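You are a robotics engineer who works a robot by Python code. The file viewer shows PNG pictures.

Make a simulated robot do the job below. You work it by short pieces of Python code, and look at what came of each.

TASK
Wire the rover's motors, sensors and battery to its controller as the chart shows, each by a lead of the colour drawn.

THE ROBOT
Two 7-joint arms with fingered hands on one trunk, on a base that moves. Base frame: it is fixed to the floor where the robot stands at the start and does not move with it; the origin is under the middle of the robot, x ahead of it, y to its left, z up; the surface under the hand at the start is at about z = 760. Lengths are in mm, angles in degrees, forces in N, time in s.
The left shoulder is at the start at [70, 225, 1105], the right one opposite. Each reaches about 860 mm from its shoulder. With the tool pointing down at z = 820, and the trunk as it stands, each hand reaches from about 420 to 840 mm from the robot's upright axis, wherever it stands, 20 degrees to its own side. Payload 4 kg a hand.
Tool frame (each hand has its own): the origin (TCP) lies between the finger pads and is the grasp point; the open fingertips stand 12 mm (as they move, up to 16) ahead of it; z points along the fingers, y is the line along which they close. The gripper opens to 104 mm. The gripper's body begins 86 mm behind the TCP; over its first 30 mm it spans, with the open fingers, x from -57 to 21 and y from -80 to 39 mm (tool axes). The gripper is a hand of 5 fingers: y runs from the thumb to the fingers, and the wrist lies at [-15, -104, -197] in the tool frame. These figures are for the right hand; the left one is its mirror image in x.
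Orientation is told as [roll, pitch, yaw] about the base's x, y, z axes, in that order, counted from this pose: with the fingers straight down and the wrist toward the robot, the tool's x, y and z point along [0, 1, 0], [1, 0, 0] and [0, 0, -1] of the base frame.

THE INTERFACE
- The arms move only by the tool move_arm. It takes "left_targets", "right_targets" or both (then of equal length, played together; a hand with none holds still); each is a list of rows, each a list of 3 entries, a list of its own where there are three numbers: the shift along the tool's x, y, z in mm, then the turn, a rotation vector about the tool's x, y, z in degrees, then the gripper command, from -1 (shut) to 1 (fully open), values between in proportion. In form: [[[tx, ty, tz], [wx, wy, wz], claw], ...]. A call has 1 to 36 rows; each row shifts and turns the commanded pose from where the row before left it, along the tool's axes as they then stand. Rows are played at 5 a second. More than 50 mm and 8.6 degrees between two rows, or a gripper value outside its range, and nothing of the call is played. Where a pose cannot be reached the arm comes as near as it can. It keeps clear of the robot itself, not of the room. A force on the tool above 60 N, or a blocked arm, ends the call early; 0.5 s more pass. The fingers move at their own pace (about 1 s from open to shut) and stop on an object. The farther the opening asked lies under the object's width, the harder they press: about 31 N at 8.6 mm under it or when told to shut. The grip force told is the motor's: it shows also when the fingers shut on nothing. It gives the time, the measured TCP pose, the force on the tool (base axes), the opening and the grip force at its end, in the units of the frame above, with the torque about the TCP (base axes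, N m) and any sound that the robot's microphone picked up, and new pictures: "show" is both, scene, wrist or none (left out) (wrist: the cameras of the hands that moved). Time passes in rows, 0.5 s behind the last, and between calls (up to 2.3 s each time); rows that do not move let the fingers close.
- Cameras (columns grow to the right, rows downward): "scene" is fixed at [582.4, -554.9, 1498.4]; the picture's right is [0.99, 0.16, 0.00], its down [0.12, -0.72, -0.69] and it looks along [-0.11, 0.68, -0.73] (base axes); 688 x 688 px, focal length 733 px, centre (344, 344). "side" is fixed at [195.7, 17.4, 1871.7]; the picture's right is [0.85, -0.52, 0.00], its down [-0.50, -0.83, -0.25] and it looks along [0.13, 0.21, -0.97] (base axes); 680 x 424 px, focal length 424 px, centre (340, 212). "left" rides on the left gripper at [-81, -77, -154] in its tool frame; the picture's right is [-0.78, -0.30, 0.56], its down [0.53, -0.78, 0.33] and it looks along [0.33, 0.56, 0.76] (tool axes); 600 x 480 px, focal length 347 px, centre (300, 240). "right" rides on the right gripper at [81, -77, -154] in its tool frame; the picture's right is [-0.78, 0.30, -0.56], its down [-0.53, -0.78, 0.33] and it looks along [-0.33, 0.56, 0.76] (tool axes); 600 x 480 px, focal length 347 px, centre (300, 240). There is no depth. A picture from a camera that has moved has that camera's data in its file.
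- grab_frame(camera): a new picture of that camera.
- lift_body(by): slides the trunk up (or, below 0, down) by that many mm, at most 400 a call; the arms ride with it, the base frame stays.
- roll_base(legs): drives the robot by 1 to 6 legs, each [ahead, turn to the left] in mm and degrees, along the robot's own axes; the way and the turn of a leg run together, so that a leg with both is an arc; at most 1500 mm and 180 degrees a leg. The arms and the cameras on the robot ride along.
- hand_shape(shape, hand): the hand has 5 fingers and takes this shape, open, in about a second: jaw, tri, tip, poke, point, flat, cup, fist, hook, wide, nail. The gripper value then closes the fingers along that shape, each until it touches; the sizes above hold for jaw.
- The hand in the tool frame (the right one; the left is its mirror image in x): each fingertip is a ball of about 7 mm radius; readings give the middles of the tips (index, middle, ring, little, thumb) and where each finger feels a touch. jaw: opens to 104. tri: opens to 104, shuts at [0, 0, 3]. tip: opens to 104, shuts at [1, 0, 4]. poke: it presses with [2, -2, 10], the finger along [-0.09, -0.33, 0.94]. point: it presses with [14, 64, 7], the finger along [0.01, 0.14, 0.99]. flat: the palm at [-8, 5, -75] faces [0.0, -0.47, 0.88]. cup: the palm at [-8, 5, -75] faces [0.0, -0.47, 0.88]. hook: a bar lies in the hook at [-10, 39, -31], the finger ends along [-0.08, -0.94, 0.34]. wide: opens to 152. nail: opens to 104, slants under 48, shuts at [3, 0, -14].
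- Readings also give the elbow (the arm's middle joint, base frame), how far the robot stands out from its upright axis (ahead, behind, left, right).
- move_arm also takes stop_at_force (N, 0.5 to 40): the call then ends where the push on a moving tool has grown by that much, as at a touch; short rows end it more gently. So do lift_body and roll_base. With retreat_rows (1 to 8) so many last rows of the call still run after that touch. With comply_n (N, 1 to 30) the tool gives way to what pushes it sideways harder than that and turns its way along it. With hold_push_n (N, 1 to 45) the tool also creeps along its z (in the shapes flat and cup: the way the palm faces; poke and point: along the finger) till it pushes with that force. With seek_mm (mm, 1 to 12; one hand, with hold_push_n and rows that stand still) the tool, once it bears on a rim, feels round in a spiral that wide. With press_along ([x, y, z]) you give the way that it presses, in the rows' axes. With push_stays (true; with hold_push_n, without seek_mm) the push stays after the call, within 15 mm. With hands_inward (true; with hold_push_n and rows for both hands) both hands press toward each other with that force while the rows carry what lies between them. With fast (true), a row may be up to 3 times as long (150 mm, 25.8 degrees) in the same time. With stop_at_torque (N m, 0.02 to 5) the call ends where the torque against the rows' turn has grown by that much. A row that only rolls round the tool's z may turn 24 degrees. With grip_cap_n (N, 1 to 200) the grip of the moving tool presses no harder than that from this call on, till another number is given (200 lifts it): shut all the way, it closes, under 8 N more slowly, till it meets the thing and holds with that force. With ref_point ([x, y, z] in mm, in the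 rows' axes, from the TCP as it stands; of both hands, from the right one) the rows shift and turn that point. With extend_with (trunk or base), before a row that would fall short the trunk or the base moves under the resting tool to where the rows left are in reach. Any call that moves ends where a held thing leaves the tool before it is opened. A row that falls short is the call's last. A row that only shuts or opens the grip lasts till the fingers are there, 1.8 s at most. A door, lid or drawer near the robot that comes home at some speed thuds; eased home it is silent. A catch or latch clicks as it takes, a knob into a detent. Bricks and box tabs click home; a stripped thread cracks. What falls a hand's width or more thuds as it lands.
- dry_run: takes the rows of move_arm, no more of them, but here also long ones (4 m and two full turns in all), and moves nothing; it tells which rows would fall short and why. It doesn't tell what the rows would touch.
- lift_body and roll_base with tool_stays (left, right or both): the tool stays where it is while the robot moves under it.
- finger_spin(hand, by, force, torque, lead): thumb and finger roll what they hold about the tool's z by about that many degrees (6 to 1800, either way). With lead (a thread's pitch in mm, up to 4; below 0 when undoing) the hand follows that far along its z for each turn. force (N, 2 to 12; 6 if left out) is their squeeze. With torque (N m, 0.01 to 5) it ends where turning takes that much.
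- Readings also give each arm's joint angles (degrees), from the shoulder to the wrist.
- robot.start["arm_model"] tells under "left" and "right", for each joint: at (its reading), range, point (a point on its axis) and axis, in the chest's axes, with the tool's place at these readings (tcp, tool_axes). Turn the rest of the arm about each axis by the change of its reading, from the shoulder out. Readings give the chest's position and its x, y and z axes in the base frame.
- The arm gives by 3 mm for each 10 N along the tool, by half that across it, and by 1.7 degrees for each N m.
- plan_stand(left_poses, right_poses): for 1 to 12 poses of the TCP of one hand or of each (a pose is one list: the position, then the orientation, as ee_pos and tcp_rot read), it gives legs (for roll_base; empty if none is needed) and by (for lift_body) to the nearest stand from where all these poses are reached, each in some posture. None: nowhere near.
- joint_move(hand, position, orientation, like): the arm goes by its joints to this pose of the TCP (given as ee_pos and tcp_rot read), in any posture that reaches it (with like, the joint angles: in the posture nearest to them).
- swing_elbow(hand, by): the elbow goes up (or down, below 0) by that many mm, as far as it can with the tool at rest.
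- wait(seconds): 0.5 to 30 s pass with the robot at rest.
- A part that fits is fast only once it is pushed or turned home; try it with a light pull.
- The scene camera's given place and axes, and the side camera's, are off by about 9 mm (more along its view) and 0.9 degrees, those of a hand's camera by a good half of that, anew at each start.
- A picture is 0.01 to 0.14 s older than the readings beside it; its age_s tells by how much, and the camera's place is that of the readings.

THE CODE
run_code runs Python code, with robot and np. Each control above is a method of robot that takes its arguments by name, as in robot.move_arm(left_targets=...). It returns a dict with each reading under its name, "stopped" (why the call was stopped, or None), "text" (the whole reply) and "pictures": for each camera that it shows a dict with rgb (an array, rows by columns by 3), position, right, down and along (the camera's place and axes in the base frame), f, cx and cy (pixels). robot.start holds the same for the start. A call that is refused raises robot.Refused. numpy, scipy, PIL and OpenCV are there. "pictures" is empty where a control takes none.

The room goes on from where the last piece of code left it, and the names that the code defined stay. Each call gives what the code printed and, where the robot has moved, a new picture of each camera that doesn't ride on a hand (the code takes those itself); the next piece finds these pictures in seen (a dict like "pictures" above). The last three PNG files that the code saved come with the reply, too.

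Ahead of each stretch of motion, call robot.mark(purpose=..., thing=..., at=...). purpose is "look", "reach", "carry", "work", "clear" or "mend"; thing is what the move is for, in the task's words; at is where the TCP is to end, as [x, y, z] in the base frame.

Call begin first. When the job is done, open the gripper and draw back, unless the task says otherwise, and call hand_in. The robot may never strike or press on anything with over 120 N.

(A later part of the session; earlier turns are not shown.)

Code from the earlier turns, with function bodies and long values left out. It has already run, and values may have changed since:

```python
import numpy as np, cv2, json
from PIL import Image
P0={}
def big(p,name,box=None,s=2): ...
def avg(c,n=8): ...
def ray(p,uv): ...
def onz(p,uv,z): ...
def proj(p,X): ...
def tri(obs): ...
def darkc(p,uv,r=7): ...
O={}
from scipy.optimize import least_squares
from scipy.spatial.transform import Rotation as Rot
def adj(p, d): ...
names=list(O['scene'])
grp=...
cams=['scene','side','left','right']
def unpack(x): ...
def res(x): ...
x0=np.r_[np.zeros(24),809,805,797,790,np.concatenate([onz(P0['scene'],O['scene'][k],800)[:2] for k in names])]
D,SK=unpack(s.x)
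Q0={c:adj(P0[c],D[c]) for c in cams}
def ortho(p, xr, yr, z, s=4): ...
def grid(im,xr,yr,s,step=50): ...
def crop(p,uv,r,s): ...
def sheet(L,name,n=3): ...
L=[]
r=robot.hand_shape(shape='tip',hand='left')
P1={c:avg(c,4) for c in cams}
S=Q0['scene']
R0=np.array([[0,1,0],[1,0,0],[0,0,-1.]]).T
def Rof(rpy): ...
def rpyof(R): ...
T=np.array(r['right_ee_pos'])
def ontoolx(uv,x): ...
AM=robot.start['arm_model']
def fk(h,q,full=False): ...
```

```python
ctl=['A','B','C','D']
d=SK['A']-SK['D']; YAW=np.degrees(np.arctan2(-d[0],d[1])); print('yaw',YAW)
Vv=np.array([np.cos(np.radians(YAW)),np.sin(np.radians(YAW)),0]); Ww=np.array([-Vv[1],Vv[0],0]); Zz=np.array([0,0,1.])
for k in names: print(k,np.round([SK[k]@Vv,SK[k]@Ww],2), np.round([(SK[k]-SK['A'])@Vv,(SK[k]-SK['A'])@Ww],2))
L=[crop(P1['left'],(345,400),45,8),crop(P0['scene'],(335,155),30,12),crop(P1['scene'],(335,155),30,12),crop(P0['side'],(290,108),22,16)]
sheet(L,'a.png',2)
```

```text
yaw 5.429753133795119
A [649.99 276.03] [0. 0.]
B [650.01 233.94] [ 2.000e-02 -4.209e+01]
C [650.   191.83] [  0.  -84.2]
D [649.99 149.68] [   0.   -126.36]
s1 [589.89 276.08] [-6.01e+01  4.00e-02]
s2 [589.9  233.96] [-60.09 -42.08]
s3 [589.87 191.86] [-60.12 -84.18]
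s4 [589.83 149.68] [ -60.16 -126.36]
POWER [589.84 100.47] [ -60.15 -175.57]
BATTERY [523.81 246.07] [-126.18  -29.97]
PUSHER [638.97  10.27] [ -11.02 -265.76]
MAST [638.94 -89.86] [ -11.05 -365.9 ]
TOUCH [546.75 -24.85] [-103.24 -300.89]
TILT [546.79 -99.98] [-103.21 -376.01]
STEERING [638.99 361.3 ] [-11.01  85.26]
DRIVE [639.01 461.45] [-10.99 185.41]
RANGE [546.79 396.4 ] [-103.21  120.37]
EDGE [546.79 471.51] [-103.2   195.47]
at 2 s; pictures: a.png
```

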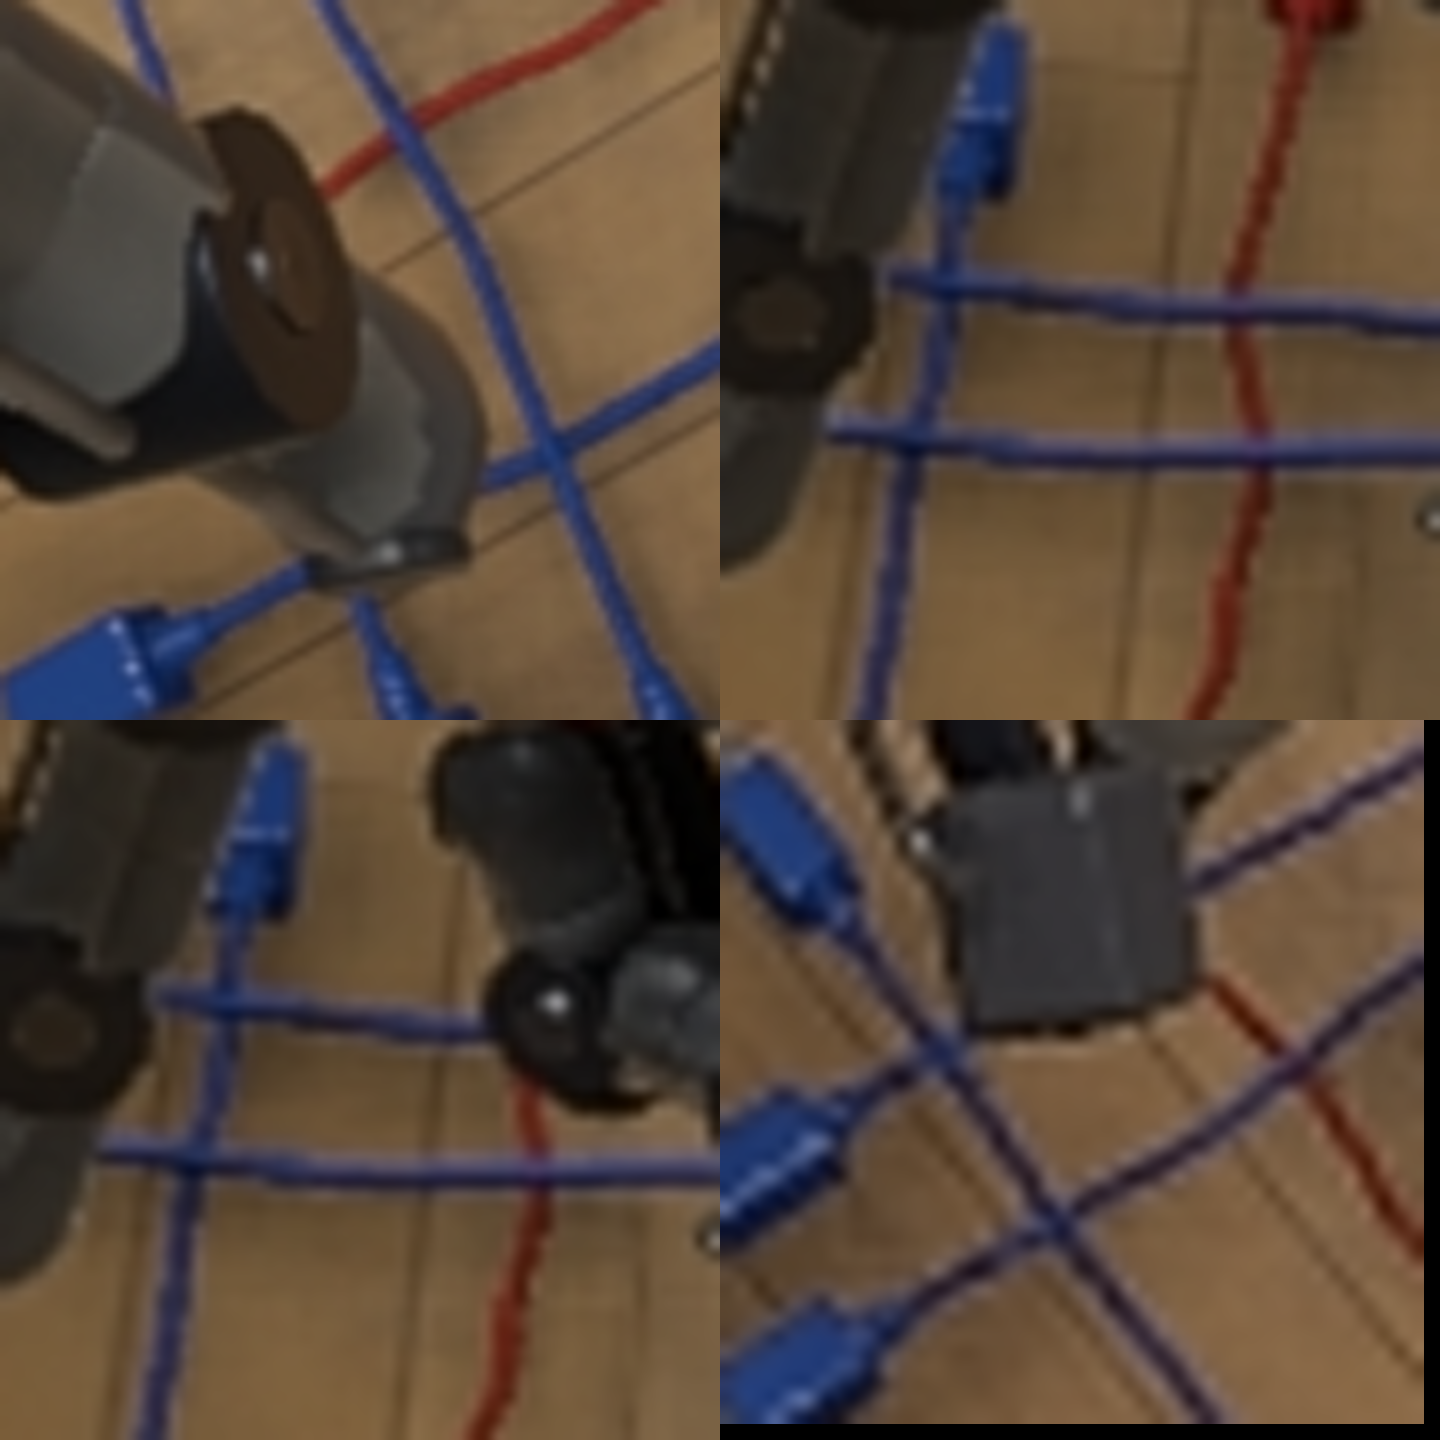

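```python
from scipy.spatial import ConvexHull
from scipy.ndimage import map_coordinates, gaussian_filter1d
REL=dict(A=(0,0),B=(0,-42),C=(0,-84),D=(0,-126),s1=(-60,0),s2=(-60,-42),s3=(-60,-84),s4=(-60,-126),POWER=(-60,-175),BATTERY=(-126,-30),PUSHER=(-11,-265),MAST=(-11,-365),TOUCH=(-103,-300),TILT=(-103,-375),STEERING=(-11,85),DRIVE=(-11,185),RANGE=(-103,120),EDGE=(-103,195))
def sockets(b):
    c,s_=np.cos(np.radians(b[3])),np.sin(np.radians(b[3]))
    dz=dict(ctl=0,mot=-4,sen=-12,bat=-18)
    return {k:np.array([b[0]+c*v-s_*w,b[1]+s_*v+c*w,b[2]+dz[grp[k]]]) for k,(v,w) in REL.items()}
def res2(x):
    D={c:x[6*i:6*i+6] for i,c in enumerate(cams)};X=sockets(x[24:]);r=[]
    for c in cams:
        q=adj(P0[c],D[c])
        for k,uv in O[c].items(): r+=list((proj(q,X[k])-uv)/0.1)
        s=1 if c in('scene','side') else 0.55
        r+=list(D[c]/np.array([5,5,8,.55,.55,.55])/s)
    return np.array(r)
s=least_squares(res2,np.r_[np.zeros(24),SK['A'],YAW]);print(np.sqrt((s.fun**2).mean()),s.x[24:])
D={c:s.x[6*i:6*i+6] for i,c in enumerate(cams)};BRD=s.x[24:];SK=sockets(BRD);Q0={c:adj(P0[c],D[c]) for c in cams}
for c in cams: print(c,D[c].round(2))
ZT=BRD[2]-48
# plug frame: origin body centre, e0 along plug to tip, e1 across (grip direction), e2 third
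def boxpts(dim,rr=1.2,off=(0,0,0)):
    h=np.array(dim)/2; P=[]
    dirs=[np.array(d,float) for d in [(1,0,0),(0,1,0),(0,0,1),(1,1,0),(1,0,1),(0,1,1),(1,1,1)]]
    for sx in(-1,1):
        for sy in(-1,1):
            for sz in(-1,1):
                sg=np.array([sx,sy,sz])
                for d in dirs: P.append(sg*(h-rr)+rr*sg*d/np.linalg.norm(d))
    return np.array(P)+off
def colness(rgb,col):
    a=rgb.astype(float);R_,G_,B_=a[...,0],a[...,1],a[...,2];s=R_+G_+B_+30
    if col=='b': return (B_-R_)/s
    return (R_-G_)/s
def edges(p,c,R,dim,col,rng=3.0,thr=0.06,step=1.0):
    Pm=boxpts(dim);uv=proj(p,c+Pm@R.T);H=ConvexHull(uv).vertices;cen=uv.mean(0)
    C=colness(p['rgb'],col);out=[]
    for i,j in zip(H,np.roll(H,-1)):
        e=uv[j]-uv[i];Ln=np.linalg.norm(e)
        if Ln<3: continue
        n=np.array([e[1],-e[0]])/Ln
        if n@(uv[i]-cen)<0:n=-n
        N=max(2,int(Ln/step))
        for t in (np.arange(N)+.5)/N:
            m=Pm[i]+t*(Pm[j]-Pm[i]);q=proj(p,c+R@m)
            if m[0]<-dim[0]/2+1 and min(abs(m[1]),abs(m[2]))<4.5: continue
            if not(5<q[0]<p['rgb'].shape[1]-5 and 5<q[1]<p['rgb'].shape[0]-5): continue
            ss=np.arange(-rng-1.5,rng+1.51,.25);pts=q+ss[:,None]*n
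            pr=np.stack([map_coordinates(p['rgb'][...,k].astype(float),[pts[:,1]-.5,pts[:,0]-.5],order=1) for k in range(3)],1)
            cp=colness(pr,col);g=-gaussian_filter1d(cp,2,order=1,mode='nearest');k=6+np.argmax(g[6:-6])
            a,b=pr[k-6],pr[k+6]
            if cp[k-6]-cp[k+6]<thr: continue
            # chroma edge refined by linear mixing
            lin=(pr[:,2]-pr[:,0]) if col=='b' else (pr[:,0]-pr[:,1]*1.25)
            w=(lin[k-6:k+7]-lin[k+6])/(lin[k-6]-lin[k+6]+1e-6)
            s0=ss[k-6]-.125+.25*np.clip(w,0,1.0).sum()
            out.append((m/np.array(dim),q+s0*n,n))
    return out
def draw(p,c,R,dim,E=None,r=25,s=10,blade=(12.5,8,12)):
    q=proj(p,c);im=crop(p,q,r,s).copy();o=np.array([int(q[0])-r,int(q[1])-r])
    for dm,off,colr in[(dim,(0,0,0),(0,255,0)),(blade,(dim[0]/2+blade[0]/2,0,0),(0,255,255))]:
        V=np.array([[i,j,k] for i in(-1,1) for j in(-1,1) for k in(-1,1)])
        uv=(proj(p,c+(V*np.array(dm)/2+off)@R.T)-o)*s
        for i in range(8):
            for j in range(i):
                if np.abs(V[i]-V[j]).sum()==2: cv2.line(im,tuple(uv[i].round().astype(int).tolist()),tuple(uv[j].round().astype(int).tolist()),colr,1,cv2.LINE_AA)
    for m,u,n in (E or []): cv2.circle(im,tuple(((u-o)*s).round().astype(int).tolist()),2,(255,255,255),-1)
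    return im
def Rz(a): return Rot.from_euler('z',a,degrees=True).as_matrix()
PL=dict(O1L=(217,660,97),O1R=(272,247,-82),O2L=(268,693,92),O2R=(305,280,-85),O3L=(349,427,93),O3R=(367,12,-86),O4L=(339,187,91),O4R=(341,-228,-88),B1L=(417,167,92),B1R=(432,-248,-88),B2L=(360,665,94),B2R=(398,252,-85),RL=(408,722,94),RR=(427,310,-87),B3N=(312,571,185),B3F=(725,604,7),B4N=(326,610,185),B4F=(739,650,6))
PL={k:np.array(v,float) for k,v in PL.items()}
DIM=np.array([27,15.5,16.]);zb=ZT
def colof(k): return 'b' if k[0]=='B' else 'o'
def vis(p,c):
    u=proj(p,c);return 12<u[0]<p['rgb'].shape[1]-12 and 12<u[1]<p['rgb'].shape[0]-12 and (c-p['position'])@p['along']>0
keys=list(PL)
for it in range(4):
    EE=[]
    for i,k in enumerate(keys):
        c=np.r_[PL[k][:2],zb+DIM[2]/2]
        for cn in cams:
            if vis(Q0[cn],c):
                E=edges(Q0[cn],c,Rz(PL[k][2]),DIM,colof(k),rng=3 if it<2 else 1.5)
                if len(E)>5: EE.append((i,cn,np.array([e[0] for e in E]),np.array([e[1] for e in E]),np.array([e[2] for e in E])))
    def f(x):
        r=[]
        for i,cn,m,u,n in EE:
            pl=x[4+3*i:7+3*i];c=np.r_[pl[:2],x[3]+x[2]/2]
            r.append(((proj(Q0[cn],c+(m*x[:3])@Rz(pl[2]).T)-u)*n).sum(1))
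        return np.concatenate(r+[(x-x0)*0.02])
    x0=np.r_[DIM,zb,np.concatenate([PL[k] for k in keys])]
    s=least_squares(f,x0,loss='cauchy',f_scale=0.3);DIM=s.x[:3];zb=s.x[3]
    for i,k in enumerate(keys):PL[k]=s.x[4+3*i:7+3*i]
    print(DIM.round(2),zb,np.median(np.abs(s.fun)))
for k in keys: print(k,PL[k].round(1),np.round([PL[k][:2]@Vv[:2],PL[k][:2]@Ww[:2]]))
L=[draw(Q0[cn],np.r_[PL[k][:2],zb+DIM[2]/2],Rz(PL[k][2]),DIM,r=24,s=9) for k,cn in[('O4R','scene'),('B1R','scene'),('O3L','left'),('B1L','right'),('RR','left'),('B3N','scene'),('B4F','scene'),('O3R','scene'),('O4L','scene')]]
sheet(L,'a.png')
```

```text
0.29879741609779764 [620.90358754 335.93997187 808.60466418   5.40992211]
scene [ 1.42 -0.99  2.04  0.04  0.36  0.13]
side [-1.2  -3.04  2.66  0.11  0.1   0.04]
left [ 0.92 -0.39 -5.24 -0.25 -0.17 -0.05]
right [-0.58 -0.13  2.87 -0.04  0.18  0.2 ]
[26.9  15.16 13.75] 758.1355415190511 0.19956693819692367
[27.2  15.26 13.86] 758.1009251868883 0.19416622027289737
[27.18 15.21 13.85] 758.1547885078583 0.1798516656730318
[27.15 15.24 13.86] 758.135630443065 0.17895200949656148
O1L [218.3 660.6  97.8] [280. 637.]
O1R [270.8 248.1 -83.3] [293. 221.]
O2L [269.1 693.2  95.6] [333. 665.]
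O2R [306.  280.7 -85.2] [331. 250.]
O3L [349.2 427.2  92.7] [388. 392.]
O3R [366.5  11.3 -88.7] [366. -23.]
O4L [338.1 189.3  90.3] [354. 157.]
O4R [ 341.  -228.3  -90.3] [ 318. -260.]
B1L [417.8 166.4  92.2] [432. 126.]
B1R [ 432.1 -249.   -87.6] [ 407. -289.]
B2L [361.5 665.9  96.2] [423. 629.]
B2R [397.9 252.8 -82.1] [420. 214.]
RL [408.7 724.5  88.8] [475. 683.]
RR [428.5 309.3 -87.1] [456. 267.]
B3N [311.7 571.9 184.9] [364. 540.]
B3F [726.2 603.8   3.5] [780. 532.]
B4N [326.3 612.  185.3] [383. 578.]
B4F [740.3 650.5   3.2] [799. 577.]
at 2 s; pictures: a.png
```

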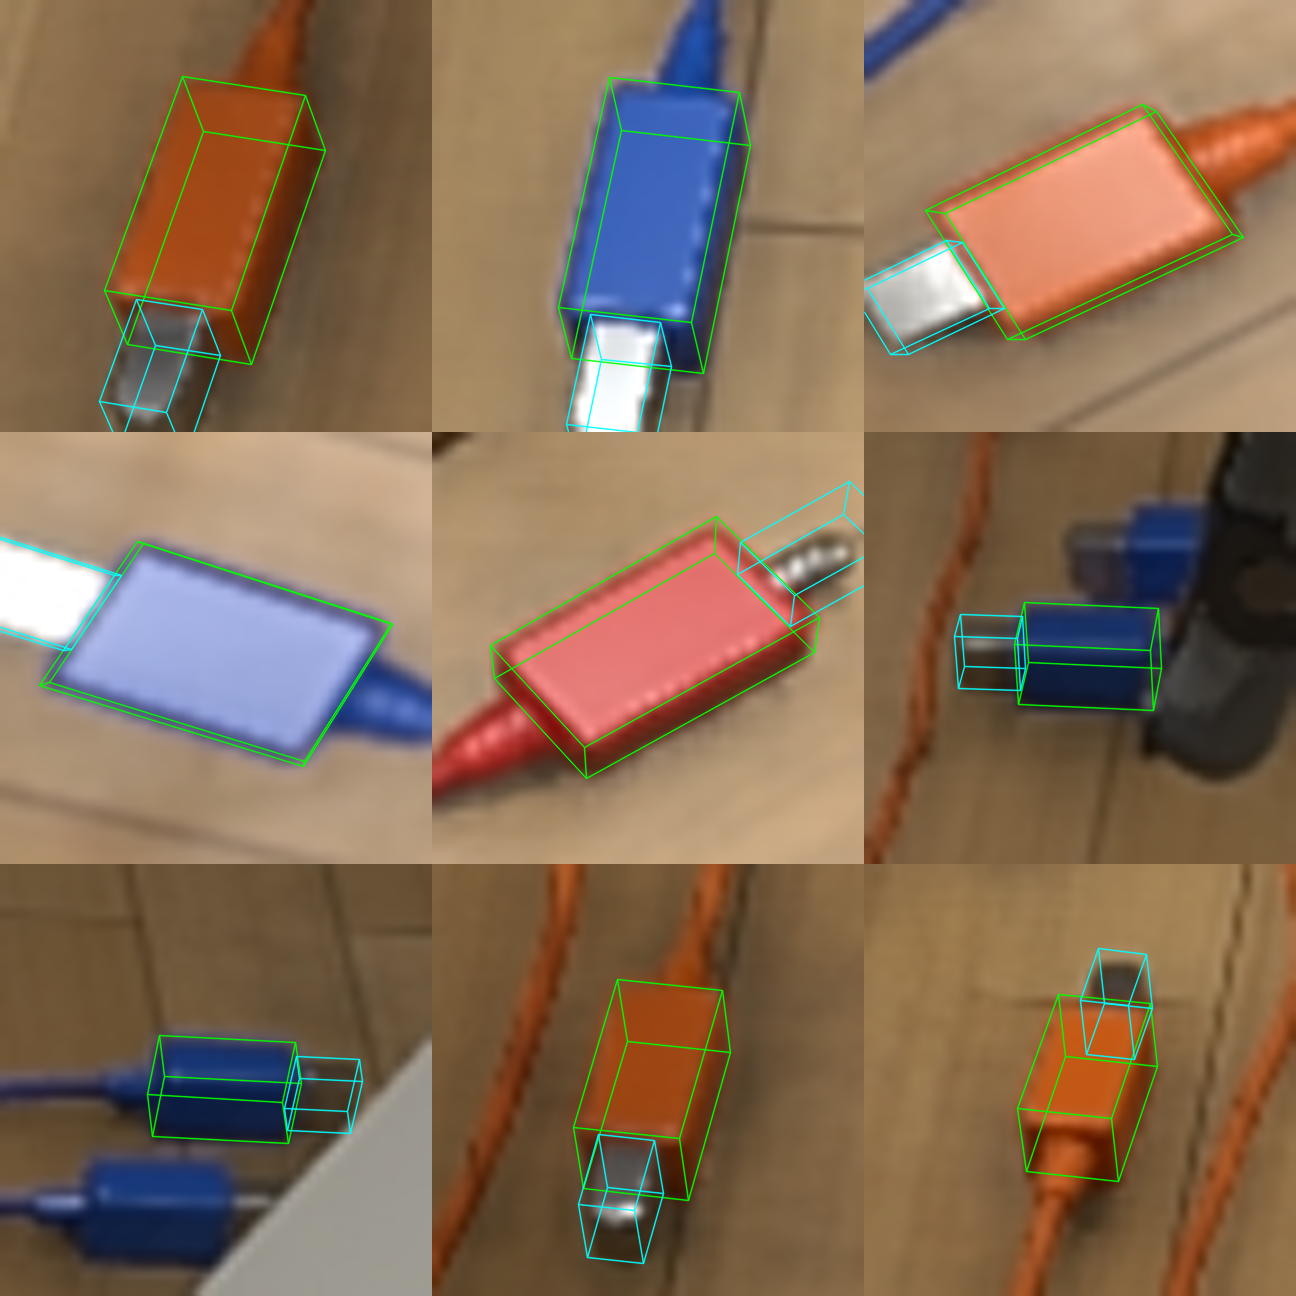

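```python
PIN={'left':np.array([-0.5,0,3.5]),'right':np.array([0.5,0,3.5])}
def a_tool(h,beta): 
    b=np.radians(beta); return np.array([np.sin(b)*(1 if h=='left' else -1),0,np.cos(b)])
def Rgrip(h,a,g,beta):
    at=a_tool(h,beta);y=np.array([0,1.,0]);g=g-a*(g@a);g=g/np.linalg.norm(g)
    return np.stack([a,g,np.cross(a,g)],1)@np.stack([at,y,np.cross(at,y)],1).T
def pickpose(h,k,beta=40,back=2.0,hz=8.0,up=0):
    x,y,yw=PL[k];a=np.array([np.cos(np.radians(yw)),np.sin(np.radians(yw)),0])
    g=np.cross(a,Zz) if h=='left' else np.cross(Zz,a)
    if beta<0:g=-g
    R=Rgrip(h,a,g,beta);return np.array([x,y,ZT+hz+up])-back*a-R@PIN[h],R
def inspose(h,k,beta=40,back=2.0,up=0):
    R=Rgrip(h,-Zz,Vv,beta);return SK[k]+Zz*(13.5+back+up)-R@PIN[h],R
ZT=759.0
cur=dict(r)
def pose(h): return np.array(cur[h+'_ee_pos']),Rof(cur[h+'_tcp_rot'])
def rows_from(p0,poses,grips):
    P,R=p0;out=[]
    for (P1_,R1),g in zip(poses,grips):
        out.append([(R.T@(P1_-P)).tolist(),np.degrees(Rot.from_matrix(R.T@R1).as_rotvec()).tolist(),float(g)]);P,R=P1_,R1
    return out
def dry(Lp=None,Rp=None):
    kw={}
    if Lp: kw['left_targets']=rows_from(pose('left'),Lp,[-.4]*len(Lp))
    if Rp: kw['right_targets']=rows_from(pose('right'),Rp,[-.4]*len(Rp))
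    return robot.dry_run(**kw)
def seq(h,k,sk,beta=40):
    return [pickpose(h,k,beta,up=60),pickpose(h,k,beta),pickpose(h,k,beta,up=100),inspose(h,sk,beta,up=100),inspose(h,sk,beta)]
o=dry(seq('left','O4L','C'),seq('right','O4R','MAST'));print(o.keys());print(o['text'])
print(dry(seq('left','O4L','C'))['text'])
print(dry(None,seq('right','O4R','MAST'))['text'])
def ps(p): return list(p[0])+list(rpyof(p[1]))
print(robot.plan_stand(left_poses=[ps(p) for p in seq('left','O4L','C')],right_poses=[ps(p) for p in seq('right','O4R','MAST')])['text'])
```

```text
dict_keys(['stopped', 'text', 'left hand would fall short', 'left fingertips at the last pose, as now bent (base frame)', 'right fingertips at the last pose, as now bent (base frame)', 'pictures'])
left hand would fall short: row 1, 2, 3, 4, 5 (row 1: joint 4 at its end (1 is at the shoulder); short by 240.0 mm and 33.0 degrees; another posture of the arm reaches the last pose; with extend_with the robot looks for a place from which the rows are in reach)
left fingertips at the last pose, as now bent (base frame): [[686.0, 257.0, 825.0], [621.0, 287.0, 854.0], [615.0, 304.0, 849.0], [613.0, 316.0, 847.0], [569.0, 247.0, 826.0]]
right fingertips at the last pose, as now bent (base frame): [[703.0, -24.0, 820.0], [645.0, -68.0, 852.0], [643.0, -85.0, 848.0], [643.0, -99.0, 845.0], [585.0, -35.0, 820.0]]
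left hand would fall short: row 1, 2, 3, 4, 5 (row 1: joint 4 at its end (1 is at the shoulder); short by 239.0 mm and 33.0 degrees; another posture of the arm reaches the last pose; with extend_with the robot looks for a place from which the rows are in reach)
left fingertips at the last pose, as now bent (base frame): [[686.0, 257.0, 825.0], [621.0, 287.0, 854.0], [615.0, 304.0, 849.0], [613.0, 316.0, 847.0], [569.0, 247.0, 826.0]]
every row is in reach
right fingertips at the last pose, as now bent (base frame): [[703.0, -24.0, 820.0], [645.0, -68.0, 852.0], [643.0, -85.0, 848.0], [643.0, -99.0, 845.0], [585.0, -35.0, 820.0]]
legs: []
by: 0.0
at 2 s; pictures: scene, side
```

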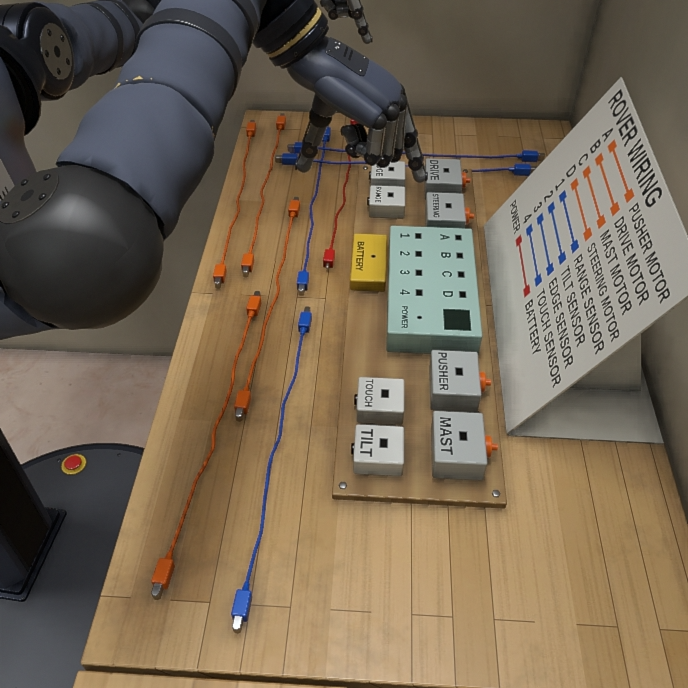

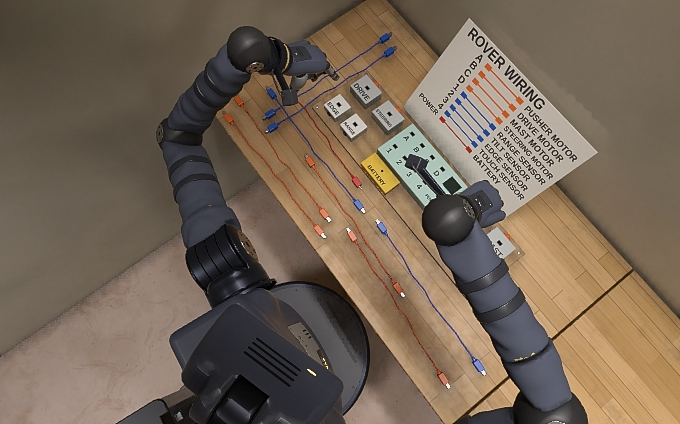

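```python
LIM=np.array(AM['left']['range'])
Z0={h:fk(h,np.zeros(7),True) for h in('left','right')}
def ik_all(h,P,R,stand,psis=np.arange(-180,180,4.)):
    # stand=(x,y,heading,chest z). returns q[n,2,7], elbow[n,3]
    sg=1 if h=='left' else -1
    Rc=Rz(stand[2]);c=np.array([stand[0],stand[1],stand[3]])
    P=Rc.T@(P-c);R=Rc.T@R
    P0_,R0_,pts,_=Z0[h];wt=R0_.T@(pts[5]-P0_)
    Wc=P+R@wt;Sh=np.array([69.8,225*sg,0]);dv=Wc-Sh;dist=np.linalg.norm(dv)
    l1=np.hypot(20,330);l2=np.hypot(20,310)
    cs=(dist**2-l1**2-l2**2)/(2*l1*l2)
    if abs(cs)>1:return None
    q4=np.arccos(cs)+np.arctan2(20,330)+np.arctan2(20,310)
    R4=Rot.from_rotvec([0,-q4,0]).as_matrix()
    e0=np.array([20,0,-330.]);w0=e0+R4@np.array([-20,0,-310.])
    n=dv/dist;dn=-Zz+n*(n@Zz);dn/=np.linalg.norm(dn);ou=np.cross(n,dn)*sg
    n0=w0/dist;p0=e0-n0*(e0@n0);p0/=np.linalg.norm(p0);B0=np.stack([n0,p0,np.cross(n0,p0)],1)
    ps_=np.radians(psis);pp=np.cos(ps_)[:,None]*dn+np.sin(ps_)[:,None]*ou
    B=np.stack([np.tile(n,(len(ps_),1)),pp,np.cross(n,pp)],2);R3=B@B0.T
    e=Rot.from_matrix(R3).as_euler('YXZ',degrees=True)
    q123=np.stack([-e[:,0],sg*e[:,1],sg*e[:,2]],1)
    alt=np.stack([q123[:,0]+180,180-q123[:,1],q123[:,2]+180],1);alt=(alt+180)%360-180
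    def marg(q,l):return np.minimum(q-l[:,0],l[:,1]-q).min(-1)
    use=marg(alt,LIM[:3])>marg(q123,LIM[:3]);q123[use]=alt[use]
    Rw=np.transpose(R3@R4,(0,2,1))@(R@R0_.T)
    e=Rot.from_matrix(Rw).as_euler('ZYZ',degrees=True)
    wa=np.stack([sg*e[:,0],-e[:,1],sg*e[:,2]],1);wb=(np.stack([wa[:,0]+180,-wa[:,1],wa[:,2]+180],1)+180)%360-180
    Q=np.stack([np.c_[q123,np.full(len(ps_),np.degrees(q4)),w] for w in(wa,wb)],1)
    El=Sh+R3@e0
    return dict(q=Q,el=El@Rc.T+c,elc=El,wc=Wc,wr=Rc@Wc+c,m=marg(Q,LIM),psi=psis)
ST0=(0,0,0,1104.1)
for h in('left','right'):
    k=ik_all(h,*pose(h),ST0);i=np.argmin(np.linalg.norm(k['el']-cur[h+'_elbow'],axis=1));print(h,k['psi'][i],k['q'][i].round(),k['el'][i])
def rng(psi,ok):
    out=[];s=None
    for p,o_ in zip(list(psi)+[999],list(ok)+[False]):
        if o_ and s is None:s=p
        if not o_ and s is not None: out.append((int(s),int(last)));s=None
        last=p
    return out
def show(h,p,st,label=''):
    k=ik_all(h,*p,st)
    if k is None: print(label,h,'out of reach');return
    ok=(k['m']>3)&((k['el']@Ww)<733-85)[:,None]&(k['el'][:,2]>860)[:,None]
    print(label,h,'wristc',k['wc'].round(),'q4',k['q'][0,0,3].round(),'q6<0',rng(k['psi'],ok[:,0]),'q6>0',rng(k['psi'],ok[:,1]))
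for h,k_,sk in[('left','O4L','C'),('right','O4R','MAST')]:
    show(h,pose(h),ST0,'now')
    for p in seq(h,k_,sk): show(h,p,ST0,k_)
```

```text
left 44.0 [[  10.   70.   36.  116.   77. -105.   14.]
 [  10.   70.   36.  116. -103.  105. -166.]] [ 103.65927793  539.13061164 1006.75777829]
right 96.0 [[ 110.    6.  -80.   92.   74.  -99.   83.]
 [ 110.    6.  -80.   92. -106.   99.  -97.]] [ 378.39647308 -242.45724449 1221.41777962]
now left wristc [296. 484. 140.] q4 116.0 q6<0 [(-172, -92), (36, 136)] q6>0 [(-172, -92), (36, 104), (136, 136)]
O4L left wristc [ 234.   43. -136.] q4 135.0 q6<0 [(124, 156)] q6>0 [(124, 156)]
O4L left wristc [ 234.   43. -196.] q4 129.0 q6<0 [(124, 132)] q6>0 [(124, 132)]
O4L left wristc [234.  43. -96.] q4 139.0 q6<0 [(124, 160)] q6>0 [(124, 160)]
O4L left wristc [511. 383. -36.] q4 93.0 q6<0 [(-144, -120), (-56, 124), (140, 148)] q6>0 [(-144, -120), (-8, 120), (132, 148)]
O4L left wristc [ 511.  383. -136.] q4 88.0 q6<0 [(-140, -112), (-56, -32), (32, 120)] q6>0 [(-140, -112), (32, 116), (124, 128)]
now right wristc [398.  61. 182.] q4 92.0 q6<0 [(-180, -176), (80, 176)] q6>0 [(-180, -176), (80, 176)]
O4R right wristc [ 237.  -82. -136.] q4 140.0 q6<0 [(128, 140)] q6>0 [(128, 140)]
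O4R right wristc [ 237.  -82. -196.] q4 133.0 q6<0 [(124, 124)] q6>0 [(124, 124)]
O4R right wristc [237. -82. -96.] q4 143.0 q6<0 [] q6>0 []
O4R right wristc [ 554. -179.  -40.] q4 88.0 q6<0 [(-24, 132)] q6>0 [(-16, 136)]
O4R right wristc [ 554. -179. -140.] q4 83.0 q6<0 [(28, 136)] q6>0 [(28, 136)]
at 2 s; pictures: none, as the robot has not moved
```

```python
def stand(v,w,z,dh=0): 
    p=v*Vv+w*Ww; return (p[0],p[1],YAW+dh,z)
PS=np.arange(0,121,6.)
def score(h,p,st,psis=PS):
    k=ik_all(h,*p,st,psis)
    if k is None: return -99
    b=0 if h=='left' else 1
    b=np.argmax(k['q'][0,:,5]*(-1 if h=='left' else 1))
    m=k['m'][:,b].copy()
    m=np.minimum(m,(733-75-k['el']@Ww)/3);m=np.minimum(m,(k['el'][:,2]-880)/3)
    return m.max()
def table(Lp,Rp,ws,vs=(-200,-150,-100,-50,0,30),zs=(1104,1200,1280,1360)):
    for w in ws:
        print(' w',w,' | '.join(' '.join('%3d'%min([score('left',p,stand(v,w,z)) for p in Lp]+[score('right',p,stand(v,w,z)) for p in Rp]) for v in vs) for z in zs))
for n in['O4','B1','O3','O2','O1','B2','R']:
    print(n); table([pickpose('left',n+'L',43),pickpose('left',n+'L',43,up=50)],[pickpose('right',n+'R',43),pickpose('right',n+'R',43,up=50)],(0,150,250,350))
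for a,b in[('C','MAST'),('A','PUSHER'),('STEERING','D'),('DRIVE','B'),('B','DRIVE'),('s2','TILT'),('EDGE','s3'),('s3','EDGE'),('TILT','s2')]:
    print(a,b); table([inspose('left',a,43),inspose('left',a,43,up=50)],[inspose('right',b,43),inspose('right',b,43,up=50)],(0,150,250,350))
```

```text
O4
 w 0  16  12   7   3   0  -3 |  16  12   9   6   5   3 |  18  19  19  19  19  18 |  24  26  27  28  30  26
 w 150  11   8   4   1  -4  -8 |   7   5   6   5   2   0 |   5  11  13  13  11   7 | -99 -99   5  10  12  14
 w 250  -3   0  -4  -5 -10 -11 | -99  -4   0   0  -1  -1 | -99 -99 -11  -4  -1   0 | -99 -99 -99 -99 -99 -99
 w 350 -99 -99 -26 -20 -19 -19 | -99 -99 -99 -99 -27 -23 | -99 -99 -99 -99 -99 -99 | -99 -99 -99 -99 -99 -99
B1
 w 0  19  18  15  11   8   4 |  17  15  13  11  10   8 |  15  14  15  17  20  21 | -99   6  21  24  25  26
 w 150   3   9   6   1  -3  -1 | -99   2   1   2   5   4 | -99 -99  -1   5   8   9 | -99 -99 -99 -99  -3   1
 w 250 -99 -99 -11  -6 -10 -10 | -99 -99 -99 -14  -8  -6 | -99 -99 -99 -99 -99 -99 | -99 -99 -99 -99 -99 -99
 w 350 -99 -99 -99 -99 -99 -99 | -99 -99 -99 -99 -99 -99 | -99 -99 -99 -99 -99 -99 | -99 -99 -99 -99 -99 -99
O3
 w 0  11  11   8   5   2  -1 |   9  11   9   7   4   1 | -99   6  11  10   7   3 | -99 -99  -2   6  10  12
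 w 150  19  14  10   6   4   2 |  21  15  13  10   6   5 |  21  21  18  17  17  15 |  15  21  25  26  27  23
 w 250  20  16  13   8   3   0 |  16  14  12   8   6   6 |  16  17  18  20  20  19 |   9  23  26  27  27  27
 w 350  16  13  10   6   1  -3 |   9   8   7   9   6   5 |   6  12  13  14  15  11 | -99 -99   8  14  17  17
O2
 w 0 -99 -99 -99 -99 -99 -99 | -99 -99 -99 -99 -99 -99 | -99 -99 -99 -99 -99 -99 | -99 -99 -99 -99 -99 -99
 w 150  -7  -3  -4  -6  -9 -11 | -99  -9  -4  -4  -5  -6 | -99 -99 -99  -9  -6  -4 | -99 -99 -99 -99 -99 -99
 w 250  -7 -10 -11 -11  -7  -7 |   9   7   5   3   0  -2 |   1   7   9   9   4   1 | -99 -99   1   6   9  10
 w 350 -18 -20 -24 -24 -25 -23 |   0   0   0   1   6   4 |  18  19  18  16   9   5 |  10  17  21  21  14   9
O1
 w 0 -99 -99 -99 -31 -29 -29 | -99 -99 -99 -99 -99 -99 | -99 -99 -99 -99 -99 -99 | -99 -99 -99 -99 -99 -99
 w 150   1   0  -2  -5  -9 -11 |  -1   0   0   0  -6  -9 | -99  -4   0   1   1  -2 | -99 -99 -99 -99  -6  -5
 w 250 -10 -10 -12 -11 -10 -14 |   7   8   7   2   0  -3 |  12  13  13   8   1  -1 |   0   9  12  15  10   6
 w 350 -20 -21 -24 -19  -7 -10 |   0   0   0   4  -5  -5 |  19  18  17   8  -4  -5 |  20  24  18  10  -2  -3
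B2
 w 0 -99 -99 -99 -99 -99 -32 | -99 -99 -99 -99 -99 -99 | -99 -99 -99 -99 -99 -99 | -99 -99 -99 -99 -99 -99
 w 150 -10   0   3   1   0  -2 | -99 -99  -1   2   1   1 | -99 -99 -99  -5   0   2 | -99 -99 -99 -99 -99 -99
 w 250   3  -3  -8 -10 -10 -11 |   9  13   9   7   8   6 | -99   6  12  15  15  14 | -99 -99 -99   8  13  14
 w 350  -5 -11 -17 -20 -21 -22 |  12   6   2   0   0   0 |  17  19  20  18  18  17 | -99  13  20  23  23  19
R
 w 0 -99 -99 -99 -99 -99 -99 | -99 -99 -99 -99 -99 -99 | -99 -99 -99 -99 -99 -99 | -99 -99 -99 -99 -99 -99
 w 150 -99 -99 -99 -10  -6  -7 | -99 -99 -99 -99 -14 -10 | -99 -99 -99 -99 -99 -99 | -99 -99 -99 -99 -99 -99
 w 250 -99  -2  -6 -10 -12 -12 | -99 -99   2   6   4   3 | -99 -99 -99   0   5   6 | -99 -99 -99 -99 -99 -99
 w 350  -6 -12 -17 -21 -24 -25 |   8   7   2   0   0   0 | -99   5  13  17  16  16 | -99 -99 -99  10  16  17
C MAST
 w 0 -99 -99  20  38  49  44 | -99 -99  12  23  50  43 | -99 -99 -99  28  37  46 | -99 -99 -99 -99  24  41
 w 150 -99 -99   8  11  17  17 | -99 -99  19  24  21  19 | -99 -99 -99  27  35  36 | -99 -99 -99 -99  19  38
 w 250 -99 -99  12  16  13  10 | -99 -99 -99  27  26  24 | -99 -99 -99 -99  31  37 | -99 -99 -99 -99 -99 -99
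 w 350 -99 -99 -99 -99  20  20 | -99 -99 -99 -99  17  26 | -99 -99 -99 -99 -99 -99 | -99 -99 -99 -99 -99 -99
A PUSHER
 w 0 -99 -99  30  42  35  29 | -99 -99 -99  40  32  25 | -99 -99 -99 -99  33  25 | -99 -99 -99 -99 -99  25
 w 150 -99 -99  11  26  24  20 | -99 -99  14  19  27  31 | -99 -99 -99  29  31  33 | -99 -99 -99 -99  32  46
 w 250 -99 -99   8  11  13   8 | -99 -99  19  24  21  19 | -99 -99 -99  27  35  36 | -99 -99 -99 -99  19  37
 w 350 -99 -99  12  15   6   1 | -99 -99 -99  24  22  17 | -99 -99 -99 -99  24  24 | -99 -99 -99 -99 -99 -99
STEERING D
 w 0 -99 -99 -99  26  30  22 | -99 -99 -99  19  22  13 | -99 -99 -99 -99  20  12 | -99 -99 -99 -99 -99 -99
 w 150 -99 -99  29  24  17  14 | -99 -99   8  38  30  27 | -99 -99 -99  28  39  29 | -99 -99 -99 -99  26  38
 w 250 -99 -99  15  11   4   1 | -99 -99   8  24  20  16 | -99 -99 -99  25  29  34 | -99 -99 -99 -99  33  36
 w 350 -99 -99   5   3  -4  -7 | -99 -99  17  20  13   8 | -99 -99 -99  23  23  23 | -99 -99 -99 -99  23  24
DRIVE B
 w 0 -99 -99 -99 -99  17  20 | -99 -99 -99 -99 -99  15 | -99 -99 -99 -99 -99 -99 | -99 -99 -99 -99 -99 -99
 w 150 -99 -99  27  23  16  13 | -99 -99 -99  31  26  18 | -99 -99 -99 -99  27  18 | -99 -99 -99 -99 -99  17
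 w 250 -99 -99  17   6   0  -3 | -99 -99  10  26  17  14 | -99 -99 -99  24  34  32 | -99 -99 -99 -99  26  34
 w 350 -99 -99   8  -2 -11 -13 | -99 -99  10  20  11   6 | -99 -99 -99  22  23  24 | -99 -99 -99 -99  23  23
B DRIVE
 w 0 -99 -99 -99 -99 -99 -99 | -99 -99 -99 -99 -99 -99 | -99 -99 -99 -99 -99 -99 | -99 -99 -99 -99 -99 -99
 w 150 -99 -99 -99 -99   1   6 | -99 -99 -99 -99 -99  -1 | -99 -99 -99 -99 -99 -99 | -99 -99 -99 -99 -99 -99
 w 250 -99 -99 -99  16  20  16 | -99 -99 -99   5  18  10 | -99 -99 -99 -99   7   7 | -99 -99 -99 -99 -99 -99
 w 350 -99 -99  21  23  15  11 | -99 -99 -99  25  20  13 | -99 -99 -99 -99  21  13 | -99 -99 -99 -99 -99  18
s2 TILT
 w 0 -99  32  44  42  31  24 | -99  22  40  42  33  29 | -99 -99  29  45  35  32 | -99 -99 -99  23  37  35
 w 150  10   9  15  15  20  17 | -99  25  23  19  16  16 | -99 -99  35  37  39  40 | -99 -99 -99  38  48  47
 w 250 -99  18  16  12   9  10 | -99   9  28  26  22  18 | -99 -99  16  36  36  33 | -99 -99 -99 -99  35  36
 w 350 -99 -99  22  14   8   5 | -99 -99 -99  25  17  13 | -99 -99 -99 -99  25  24 | -99 -99 -99 -99 -99 -99
EDGE s3
 w 0 -99 -99  20  26  17  12 | -99 -99 -99  19   6   0 | -99 -99 -99 -99   1  -4 | -99 -99 -99 -99 -99 -99
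 w 150 -99  25  17  11   7   5 | -99  13  32  26  17  13 | -99 -99  26  28  17  13 | -99 -99 -99  15  23  17
 w 250   0   8   0  -4  -8 -10 | -99  16  19  13   9   7 | -99 -99  23  34  29  27 | -99 -99 -99  35  34  34
 w 350   2  -1 -10 -15 -19 -21 | -99  14  11   5   1   0 | -99 -99  22  23  23  23 | -99 -99 -99  23  23  23
s3 EDGE
 w 0 -99 -99 -99 -99 -99 -99 | -99 -99 -99 -99 -99 -99 | -99 -99 -99 -99 -99 -99 | -99 -99 -99 -99 -99 -99
 w 150 -99 -99  -5   4   8   9 | -99 -99 -99  -3   4   2 | -99 -99 -99 -99  -6  -3 | -99 -99 -99 -99 -99 -99
 w 250 -99  11  20  18  10   7 | -99 -99  14   6  -2  -5 | -99 -99 -99   2  -9 -14 | -99 -99 -99 -99  -8 -10
 w 350 -99  15  26  17   9   6 | -99 -99  19  10   2  -1 | -99 -99 -99   9   1  -2 | -99 -99 -99 -99   5   2
TILT s2
 w 0 -99 -99  11  18  19  14 | -99 -99 -99  13   7   1 | -99 -99 -99 -99   0  -7 | -99 -99 -99 -99 -99  -9
 w 150 -99   3  14  19  19  15 | -99 -99   6  15  12   8 | -99 -99 -99   6  12   7 | -99 -99 -99 -99 -99   6
 w 250 -99 -99 -99  -2   2   4 | -99 -99 -99 -99  -2   0 | -99 -99 -99 -99 -99 -11 | -99 -99 -99 -99 -99 -99
 w 350 -99 -99 -99 -99 -99 -99 | -99 -99 -99 -99 -99 -99 | -99 -99 -99 -99 -99 -99 | -99 -99 -99 -99 -99 -99
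at 2 s; pictures: none, as the robot has not moved
```

```python
def sh(L,dz): return [(p[0]-Zz*dz,p[1]) for p in L]
def short(o): return [l for l in o['text'].split('\n') if 'fingertips' not in l]
for dz in (160,200,240):
  for beta in (40,45):
    for n,a,b in[('O4','C','MAST'),('B1','s4','TOUCH')]:
        print(dz,beta,n,short(dry(sh([pose('left')]+seq('left',n+'L',a,beta),dz),sh([pose('right')]+seq('right',n+'R',b,beta),dz))))
```

```text
160 40 O4 ['every row is in reach']
160 40 B1 ['every row is in reach']
160 45 O4 ['every row is in reach']
160 45 B1 ['every row is in reach']
200 40 O4 ['every row is in reach']
200 40 B1 ['every row is in reach']
200 45 O4 ['every row is in reach']
200 45 B1 ['every row is in reach']
240 40 O4 ['every row is in reach']
240 40 B1 ['every row is in reach']
240 45 O4 ['every row is in reach']
240 45 B1 ['every row is in reach']
at 2 s; pictures: scene, side
```

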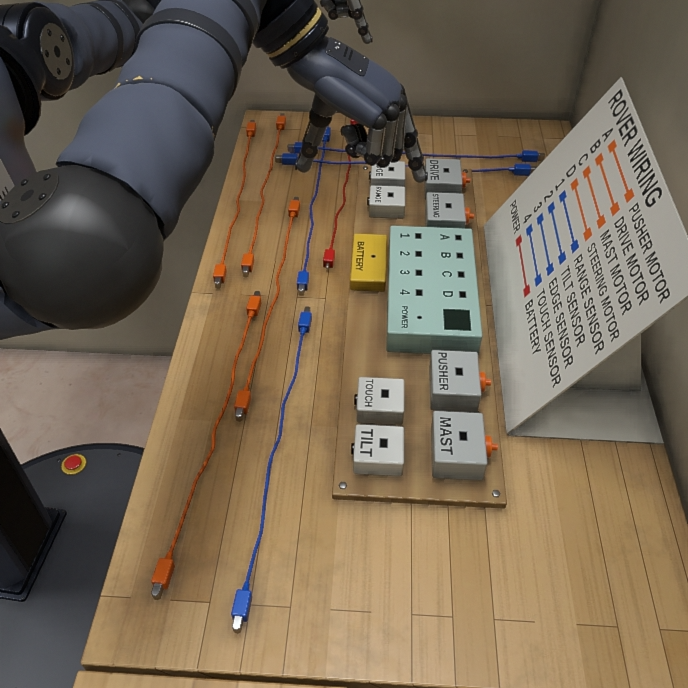

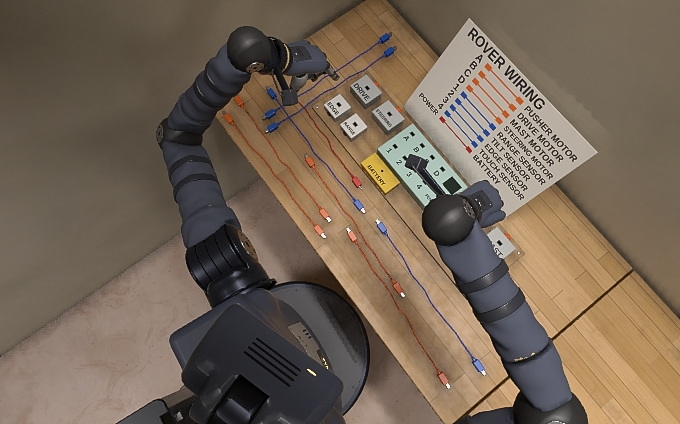

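```python
for cl in (0,10,20,30,60,100):
    Lp=[pose('left'),pickpose('left','O4L',40,up=60)];Rp=[pose('right'),pickpose('right','O4R',40,up=60)]
    Rp[1]=(Rp[1][0]+np.array([0,cl,0]),Rp[1][1])
    cL=Lp[1][0]+Lp[1][1]@np.array([-84,-82,-162]);cR=Rp[1][0]+Rp[1][1]@np.array([84,-82,-162])
    wL=Lp[1][0]+Lp[1][1]@np.array([15,-104,-197]);wR=Rp[1][0]+Rp[1][1]@np.array([-15,-104,-197])
    print(cl,np.linalg.norm(cL-cR).round(),np.linalg.norm(wL-wR).round(),short(dry(sh(Lp,200),sh(Rp,200))))
from scipy.spatial.transform import Slerp
from scipy.interpolate import PchipInterpolator
LOG=[]
def upd(r):
    global cur
    cur=dict(r);LOG.append({k:v for k,v in r.items() if k!='pictures'});return r
def gv(mm): return float(np.clip(mm/52-1,-1,1))
GR={'left':1.0,'right':1.0}
def plan(W,vmax=36,wmax=6.5,nmin=1,ease=True):
    # W: {hand:[(P,R[,grip]),...]} equal numbers of waypoints; smooth path from the present pose
    K=len(next(iter(W.values())));ch={}
    seg=np.full(K,1e-3)
    for h,wp in W.items():
        Ps=[pose(h)[0]]+[w[0] for w in wp];Rs=[pose(h)[1]]+[w[1] for w in wp];g=[GR[h]]
        for w in wp:g.append(w[2] if len(w)>2 else g[-1])
        ch[h]=(np.array(Ps),Rot.from_matrix(np.array(Rs)),np.array(g))
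        dl=np.linalg.norm(np.diff(ch[h][0],axis=0),axis=1)/vmax
        da=np.degrees((ch[h][1][:-1].inv()*ch[h][1][1:]).magnitude())/wmax
        seg=np.maximum(seg,np.maximum(dl,da))
    T=np.r_[0,np.cumsum(seg)];N=max(nmin,int(np.ceil(T[-1]+(1.5 if ease and T[-1]>1 else 0))))
    while True:
        wts=np.ones(N)
        if ease and N>=3: wts[0]=.5;wts[-1]=.35
        if ease and N>=5: wts[-2]=.7
        ts=np.minimum(np.cumsum(wts)/wts.sum()*T[-1],T[-1]);out={};ok=True
        for h,(Ps,Rs,g) in ch.items():
            Pp=PchipInterpolator(T,Ps)(ts) if K>1 else Ps[0]+np.outer(ts/T[-1],Ps[1]-Ps[0])
            Rr=Slerp(T,Rs)(ts).as_matrix();gg=np.interp(ts,T,g)
            out[h]=rows_from(pose(h),list(zip(Pp,Rr)),gg)
            if max(np.linalg.norm(r_[0]) for r_ in out[h])>49 or max(np.linalg.norm(r_[1]) for r_ in out[h])>8.4: ok=False
        if ok: return out
        N+=1
def rep(r=None):
    r=r or cur
    print('t',r['t'],'stopped',r['stopped'],{k:v for k,v in r.items() if not k.startswith(('left_','right_')) and k not in('t','text','stopped','pictures','trunk travel left (down, up)','stands out','chest axes')})
    for h in('left','right'): print(' ',h,r[h+'_ee_pos'],r[h+'_tcp_rot'],'F',r[h+'_ft_force'],'gap',r[h+'_finger_gap'],r[h+'_finger_force'],'q',np.round(r[h+'_joint angles']).astype(int).tolist(),'el',np.round(r[h+'_elbow']).astype(int).tolist(),{k:v for k,v in r.items() if k.startswith(h+'_') and k.split('_',1)[1] not in('ee_pos','tcp_rot','ft_force','finger_gap','finger_force','joint angles','elbow','torque','shape','fingertips')})
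def go(W,check=True,vmax=36,wmax=6.5,nmin=1,ease=True,hold=0,**kw):
    rows=plan(W,vmax,wmax,nmin,ease)
    for h in rows: rows[h]+= [[[0,0,0],[0,0,0],rows[h][-1][2]]]*hold
    a={h+'_targets':v for h,v in rows.items()}
    if check:
        o=robot.dry_run(**a)
        if 'every row is in reach' not in o['text']: raise RuntimeError(str(short(o)))
    r=upd(robot.move_arm(**a,**kw))
    for h in rows: GR[h]=rows[h][-1][2]
    rep(r);return r
```

```text
0 52.0 125.0 ['every row is in reach']
10 42.0 115.0 ['every row is in reach']
20 32.0 105.0 ['every row is in reach']
30 22.0 95.0 ['every row is in reach']
60 9.0 65.0 ['left hand would fall short: row 2 (row 2: the arm would meet the other arm; short by 17.0 mm and 2.0 degrees; another posture of the arm reaches the last pose; with extend_with the robot looks for a place from which the rows are in reach)']
100 48.0 25.0 ['left hand would fall short: row 2 (row 2: the arm would meet the other arm; short by 55.0 mm and 7.0 degrees; another posture of the arm reaches the last pose; with extend_with the robot looks for a place from which the rows are in reach)']
at 2 s; pictures: scene, side
```

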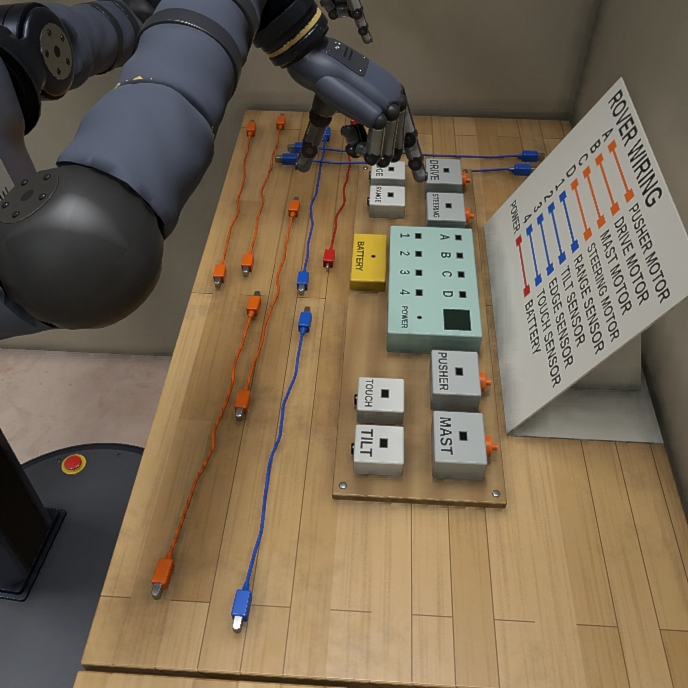

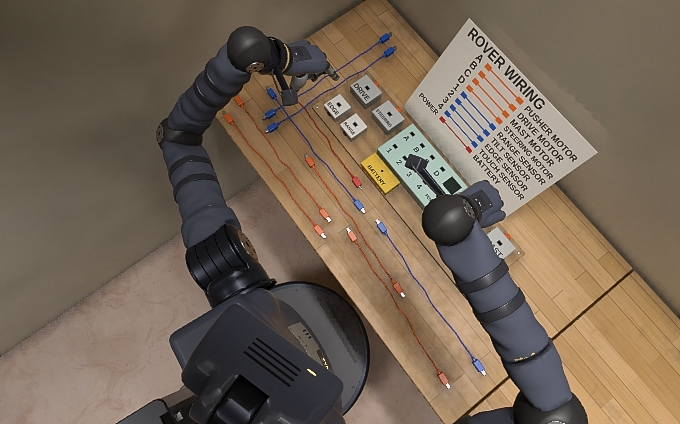

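```python
BETA=43
pL=pickpose('left','O4L',BETA,up=35);pR=pickpose('right','O4R',BETA,up=35)
robot.mark(purpose="reach",thing="orange lead for C to mast motor",at=pL[0].round().tolist())
upd(robot.lift_body(by=200,tool_stays='both'));rep()
go({'left':[pL+(gv(24),)],'right':[pR+(gv(24),)]})
def snap(n=4,cs=('left','right','scene','side')): 
    return {c:avg(c,n) for c in cs}
P2=snap();C2=dict(cur)
def cal(P): return {c:adj(P[c],D[c]) for c in P}
Q=cal(P2)
sheet([cv2.resize(P2[c]['rgb'],None,fx=1.3,fy=1.3) for c in('left','right')],'a.png',2)
L=[draw(Q[h],np.r_[PL[k][:2],zb+DIM[2]/2],Rz(PL[k][2]),DIM,r=70,s=5) for h,k in[('left','O4L'),('right','O4R')]]
sheet(L,'b.png',2)
print(cur['left_fingertips'],cur['right_fingertips'],pL[0],pR[0],rpyof(pL[1]),rpyof(pR[1]))
```

```text
t 5.3 stopped None {'robot x, y, heading': [2.6, -0.6, -0.0], 'chest position': [-0.4, 0.4, 1303.1]}
  left [400.3, 467.3, 1046.5] [-0.1, 0.1, 0.0] F [-0.1, -0.3, -0.4] gap 103.9 0.1 q [-12, 43, 38, 121, 55, -88, -1] el [37, 460, 1072] {}
  right [503.2, 76.8, 1088.0] [0.0, 0.0, 0.0] F [0.3, -0.2, -0.3] gap 104.0 0.1 q [94, 7, -97, 101, -124, 86, -82] el [400, -242, 1322] {}
t 8.6 stopped None {"left joints allow a turn about the tool's z of": [240.0, -60.0], "right joints allow a turn about the tool's z of": [30.0, -90.0], 'robot x, y, heading': [2.6, -0.6, -0.0], 'chest position': [-0.6, 0.2, 1305.5]}
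  left [339.9, 186.5, 806.2] [46.9, 0.0, 0.4] F [0.1, 0.6, -0.6] gap 22.9 0.1 q [-12, 10, -44, 104, -58, -88, 31] el [18, 267, 980] {}
  right [340.8, -224.0, 804.5] [-47.0, -0.1, 0.0] F [-0.1, -0.5, 0.3] gap 23.7 0.1 q [68, 10, -145, 107, -148, 106, -66] el [366, -272, 1162] {}
[[0.3, 19.6, 4.1], [8.3, -3.5, -47.3], [25.7, -7.0, -56.4], [35.6, -9.1, -61.6], [0.4, -20.7, 2.5]] [[0.9, 17.5, 3.1], [-9.2, -2.2, -47.5], [-25.3, -7.2, -55.9], [-36.4, -7.8, -61.5], [0.1, -18.1, 2.0]] [338.10240768 185.13009812 804.75267111] [ 340.99177709 -224.1069409   804.75267111] [47.          0.          0.32362803] [-47.          0.         -0.2997894]
at 9 s; pictures: scene, side, a.png, b.png
```

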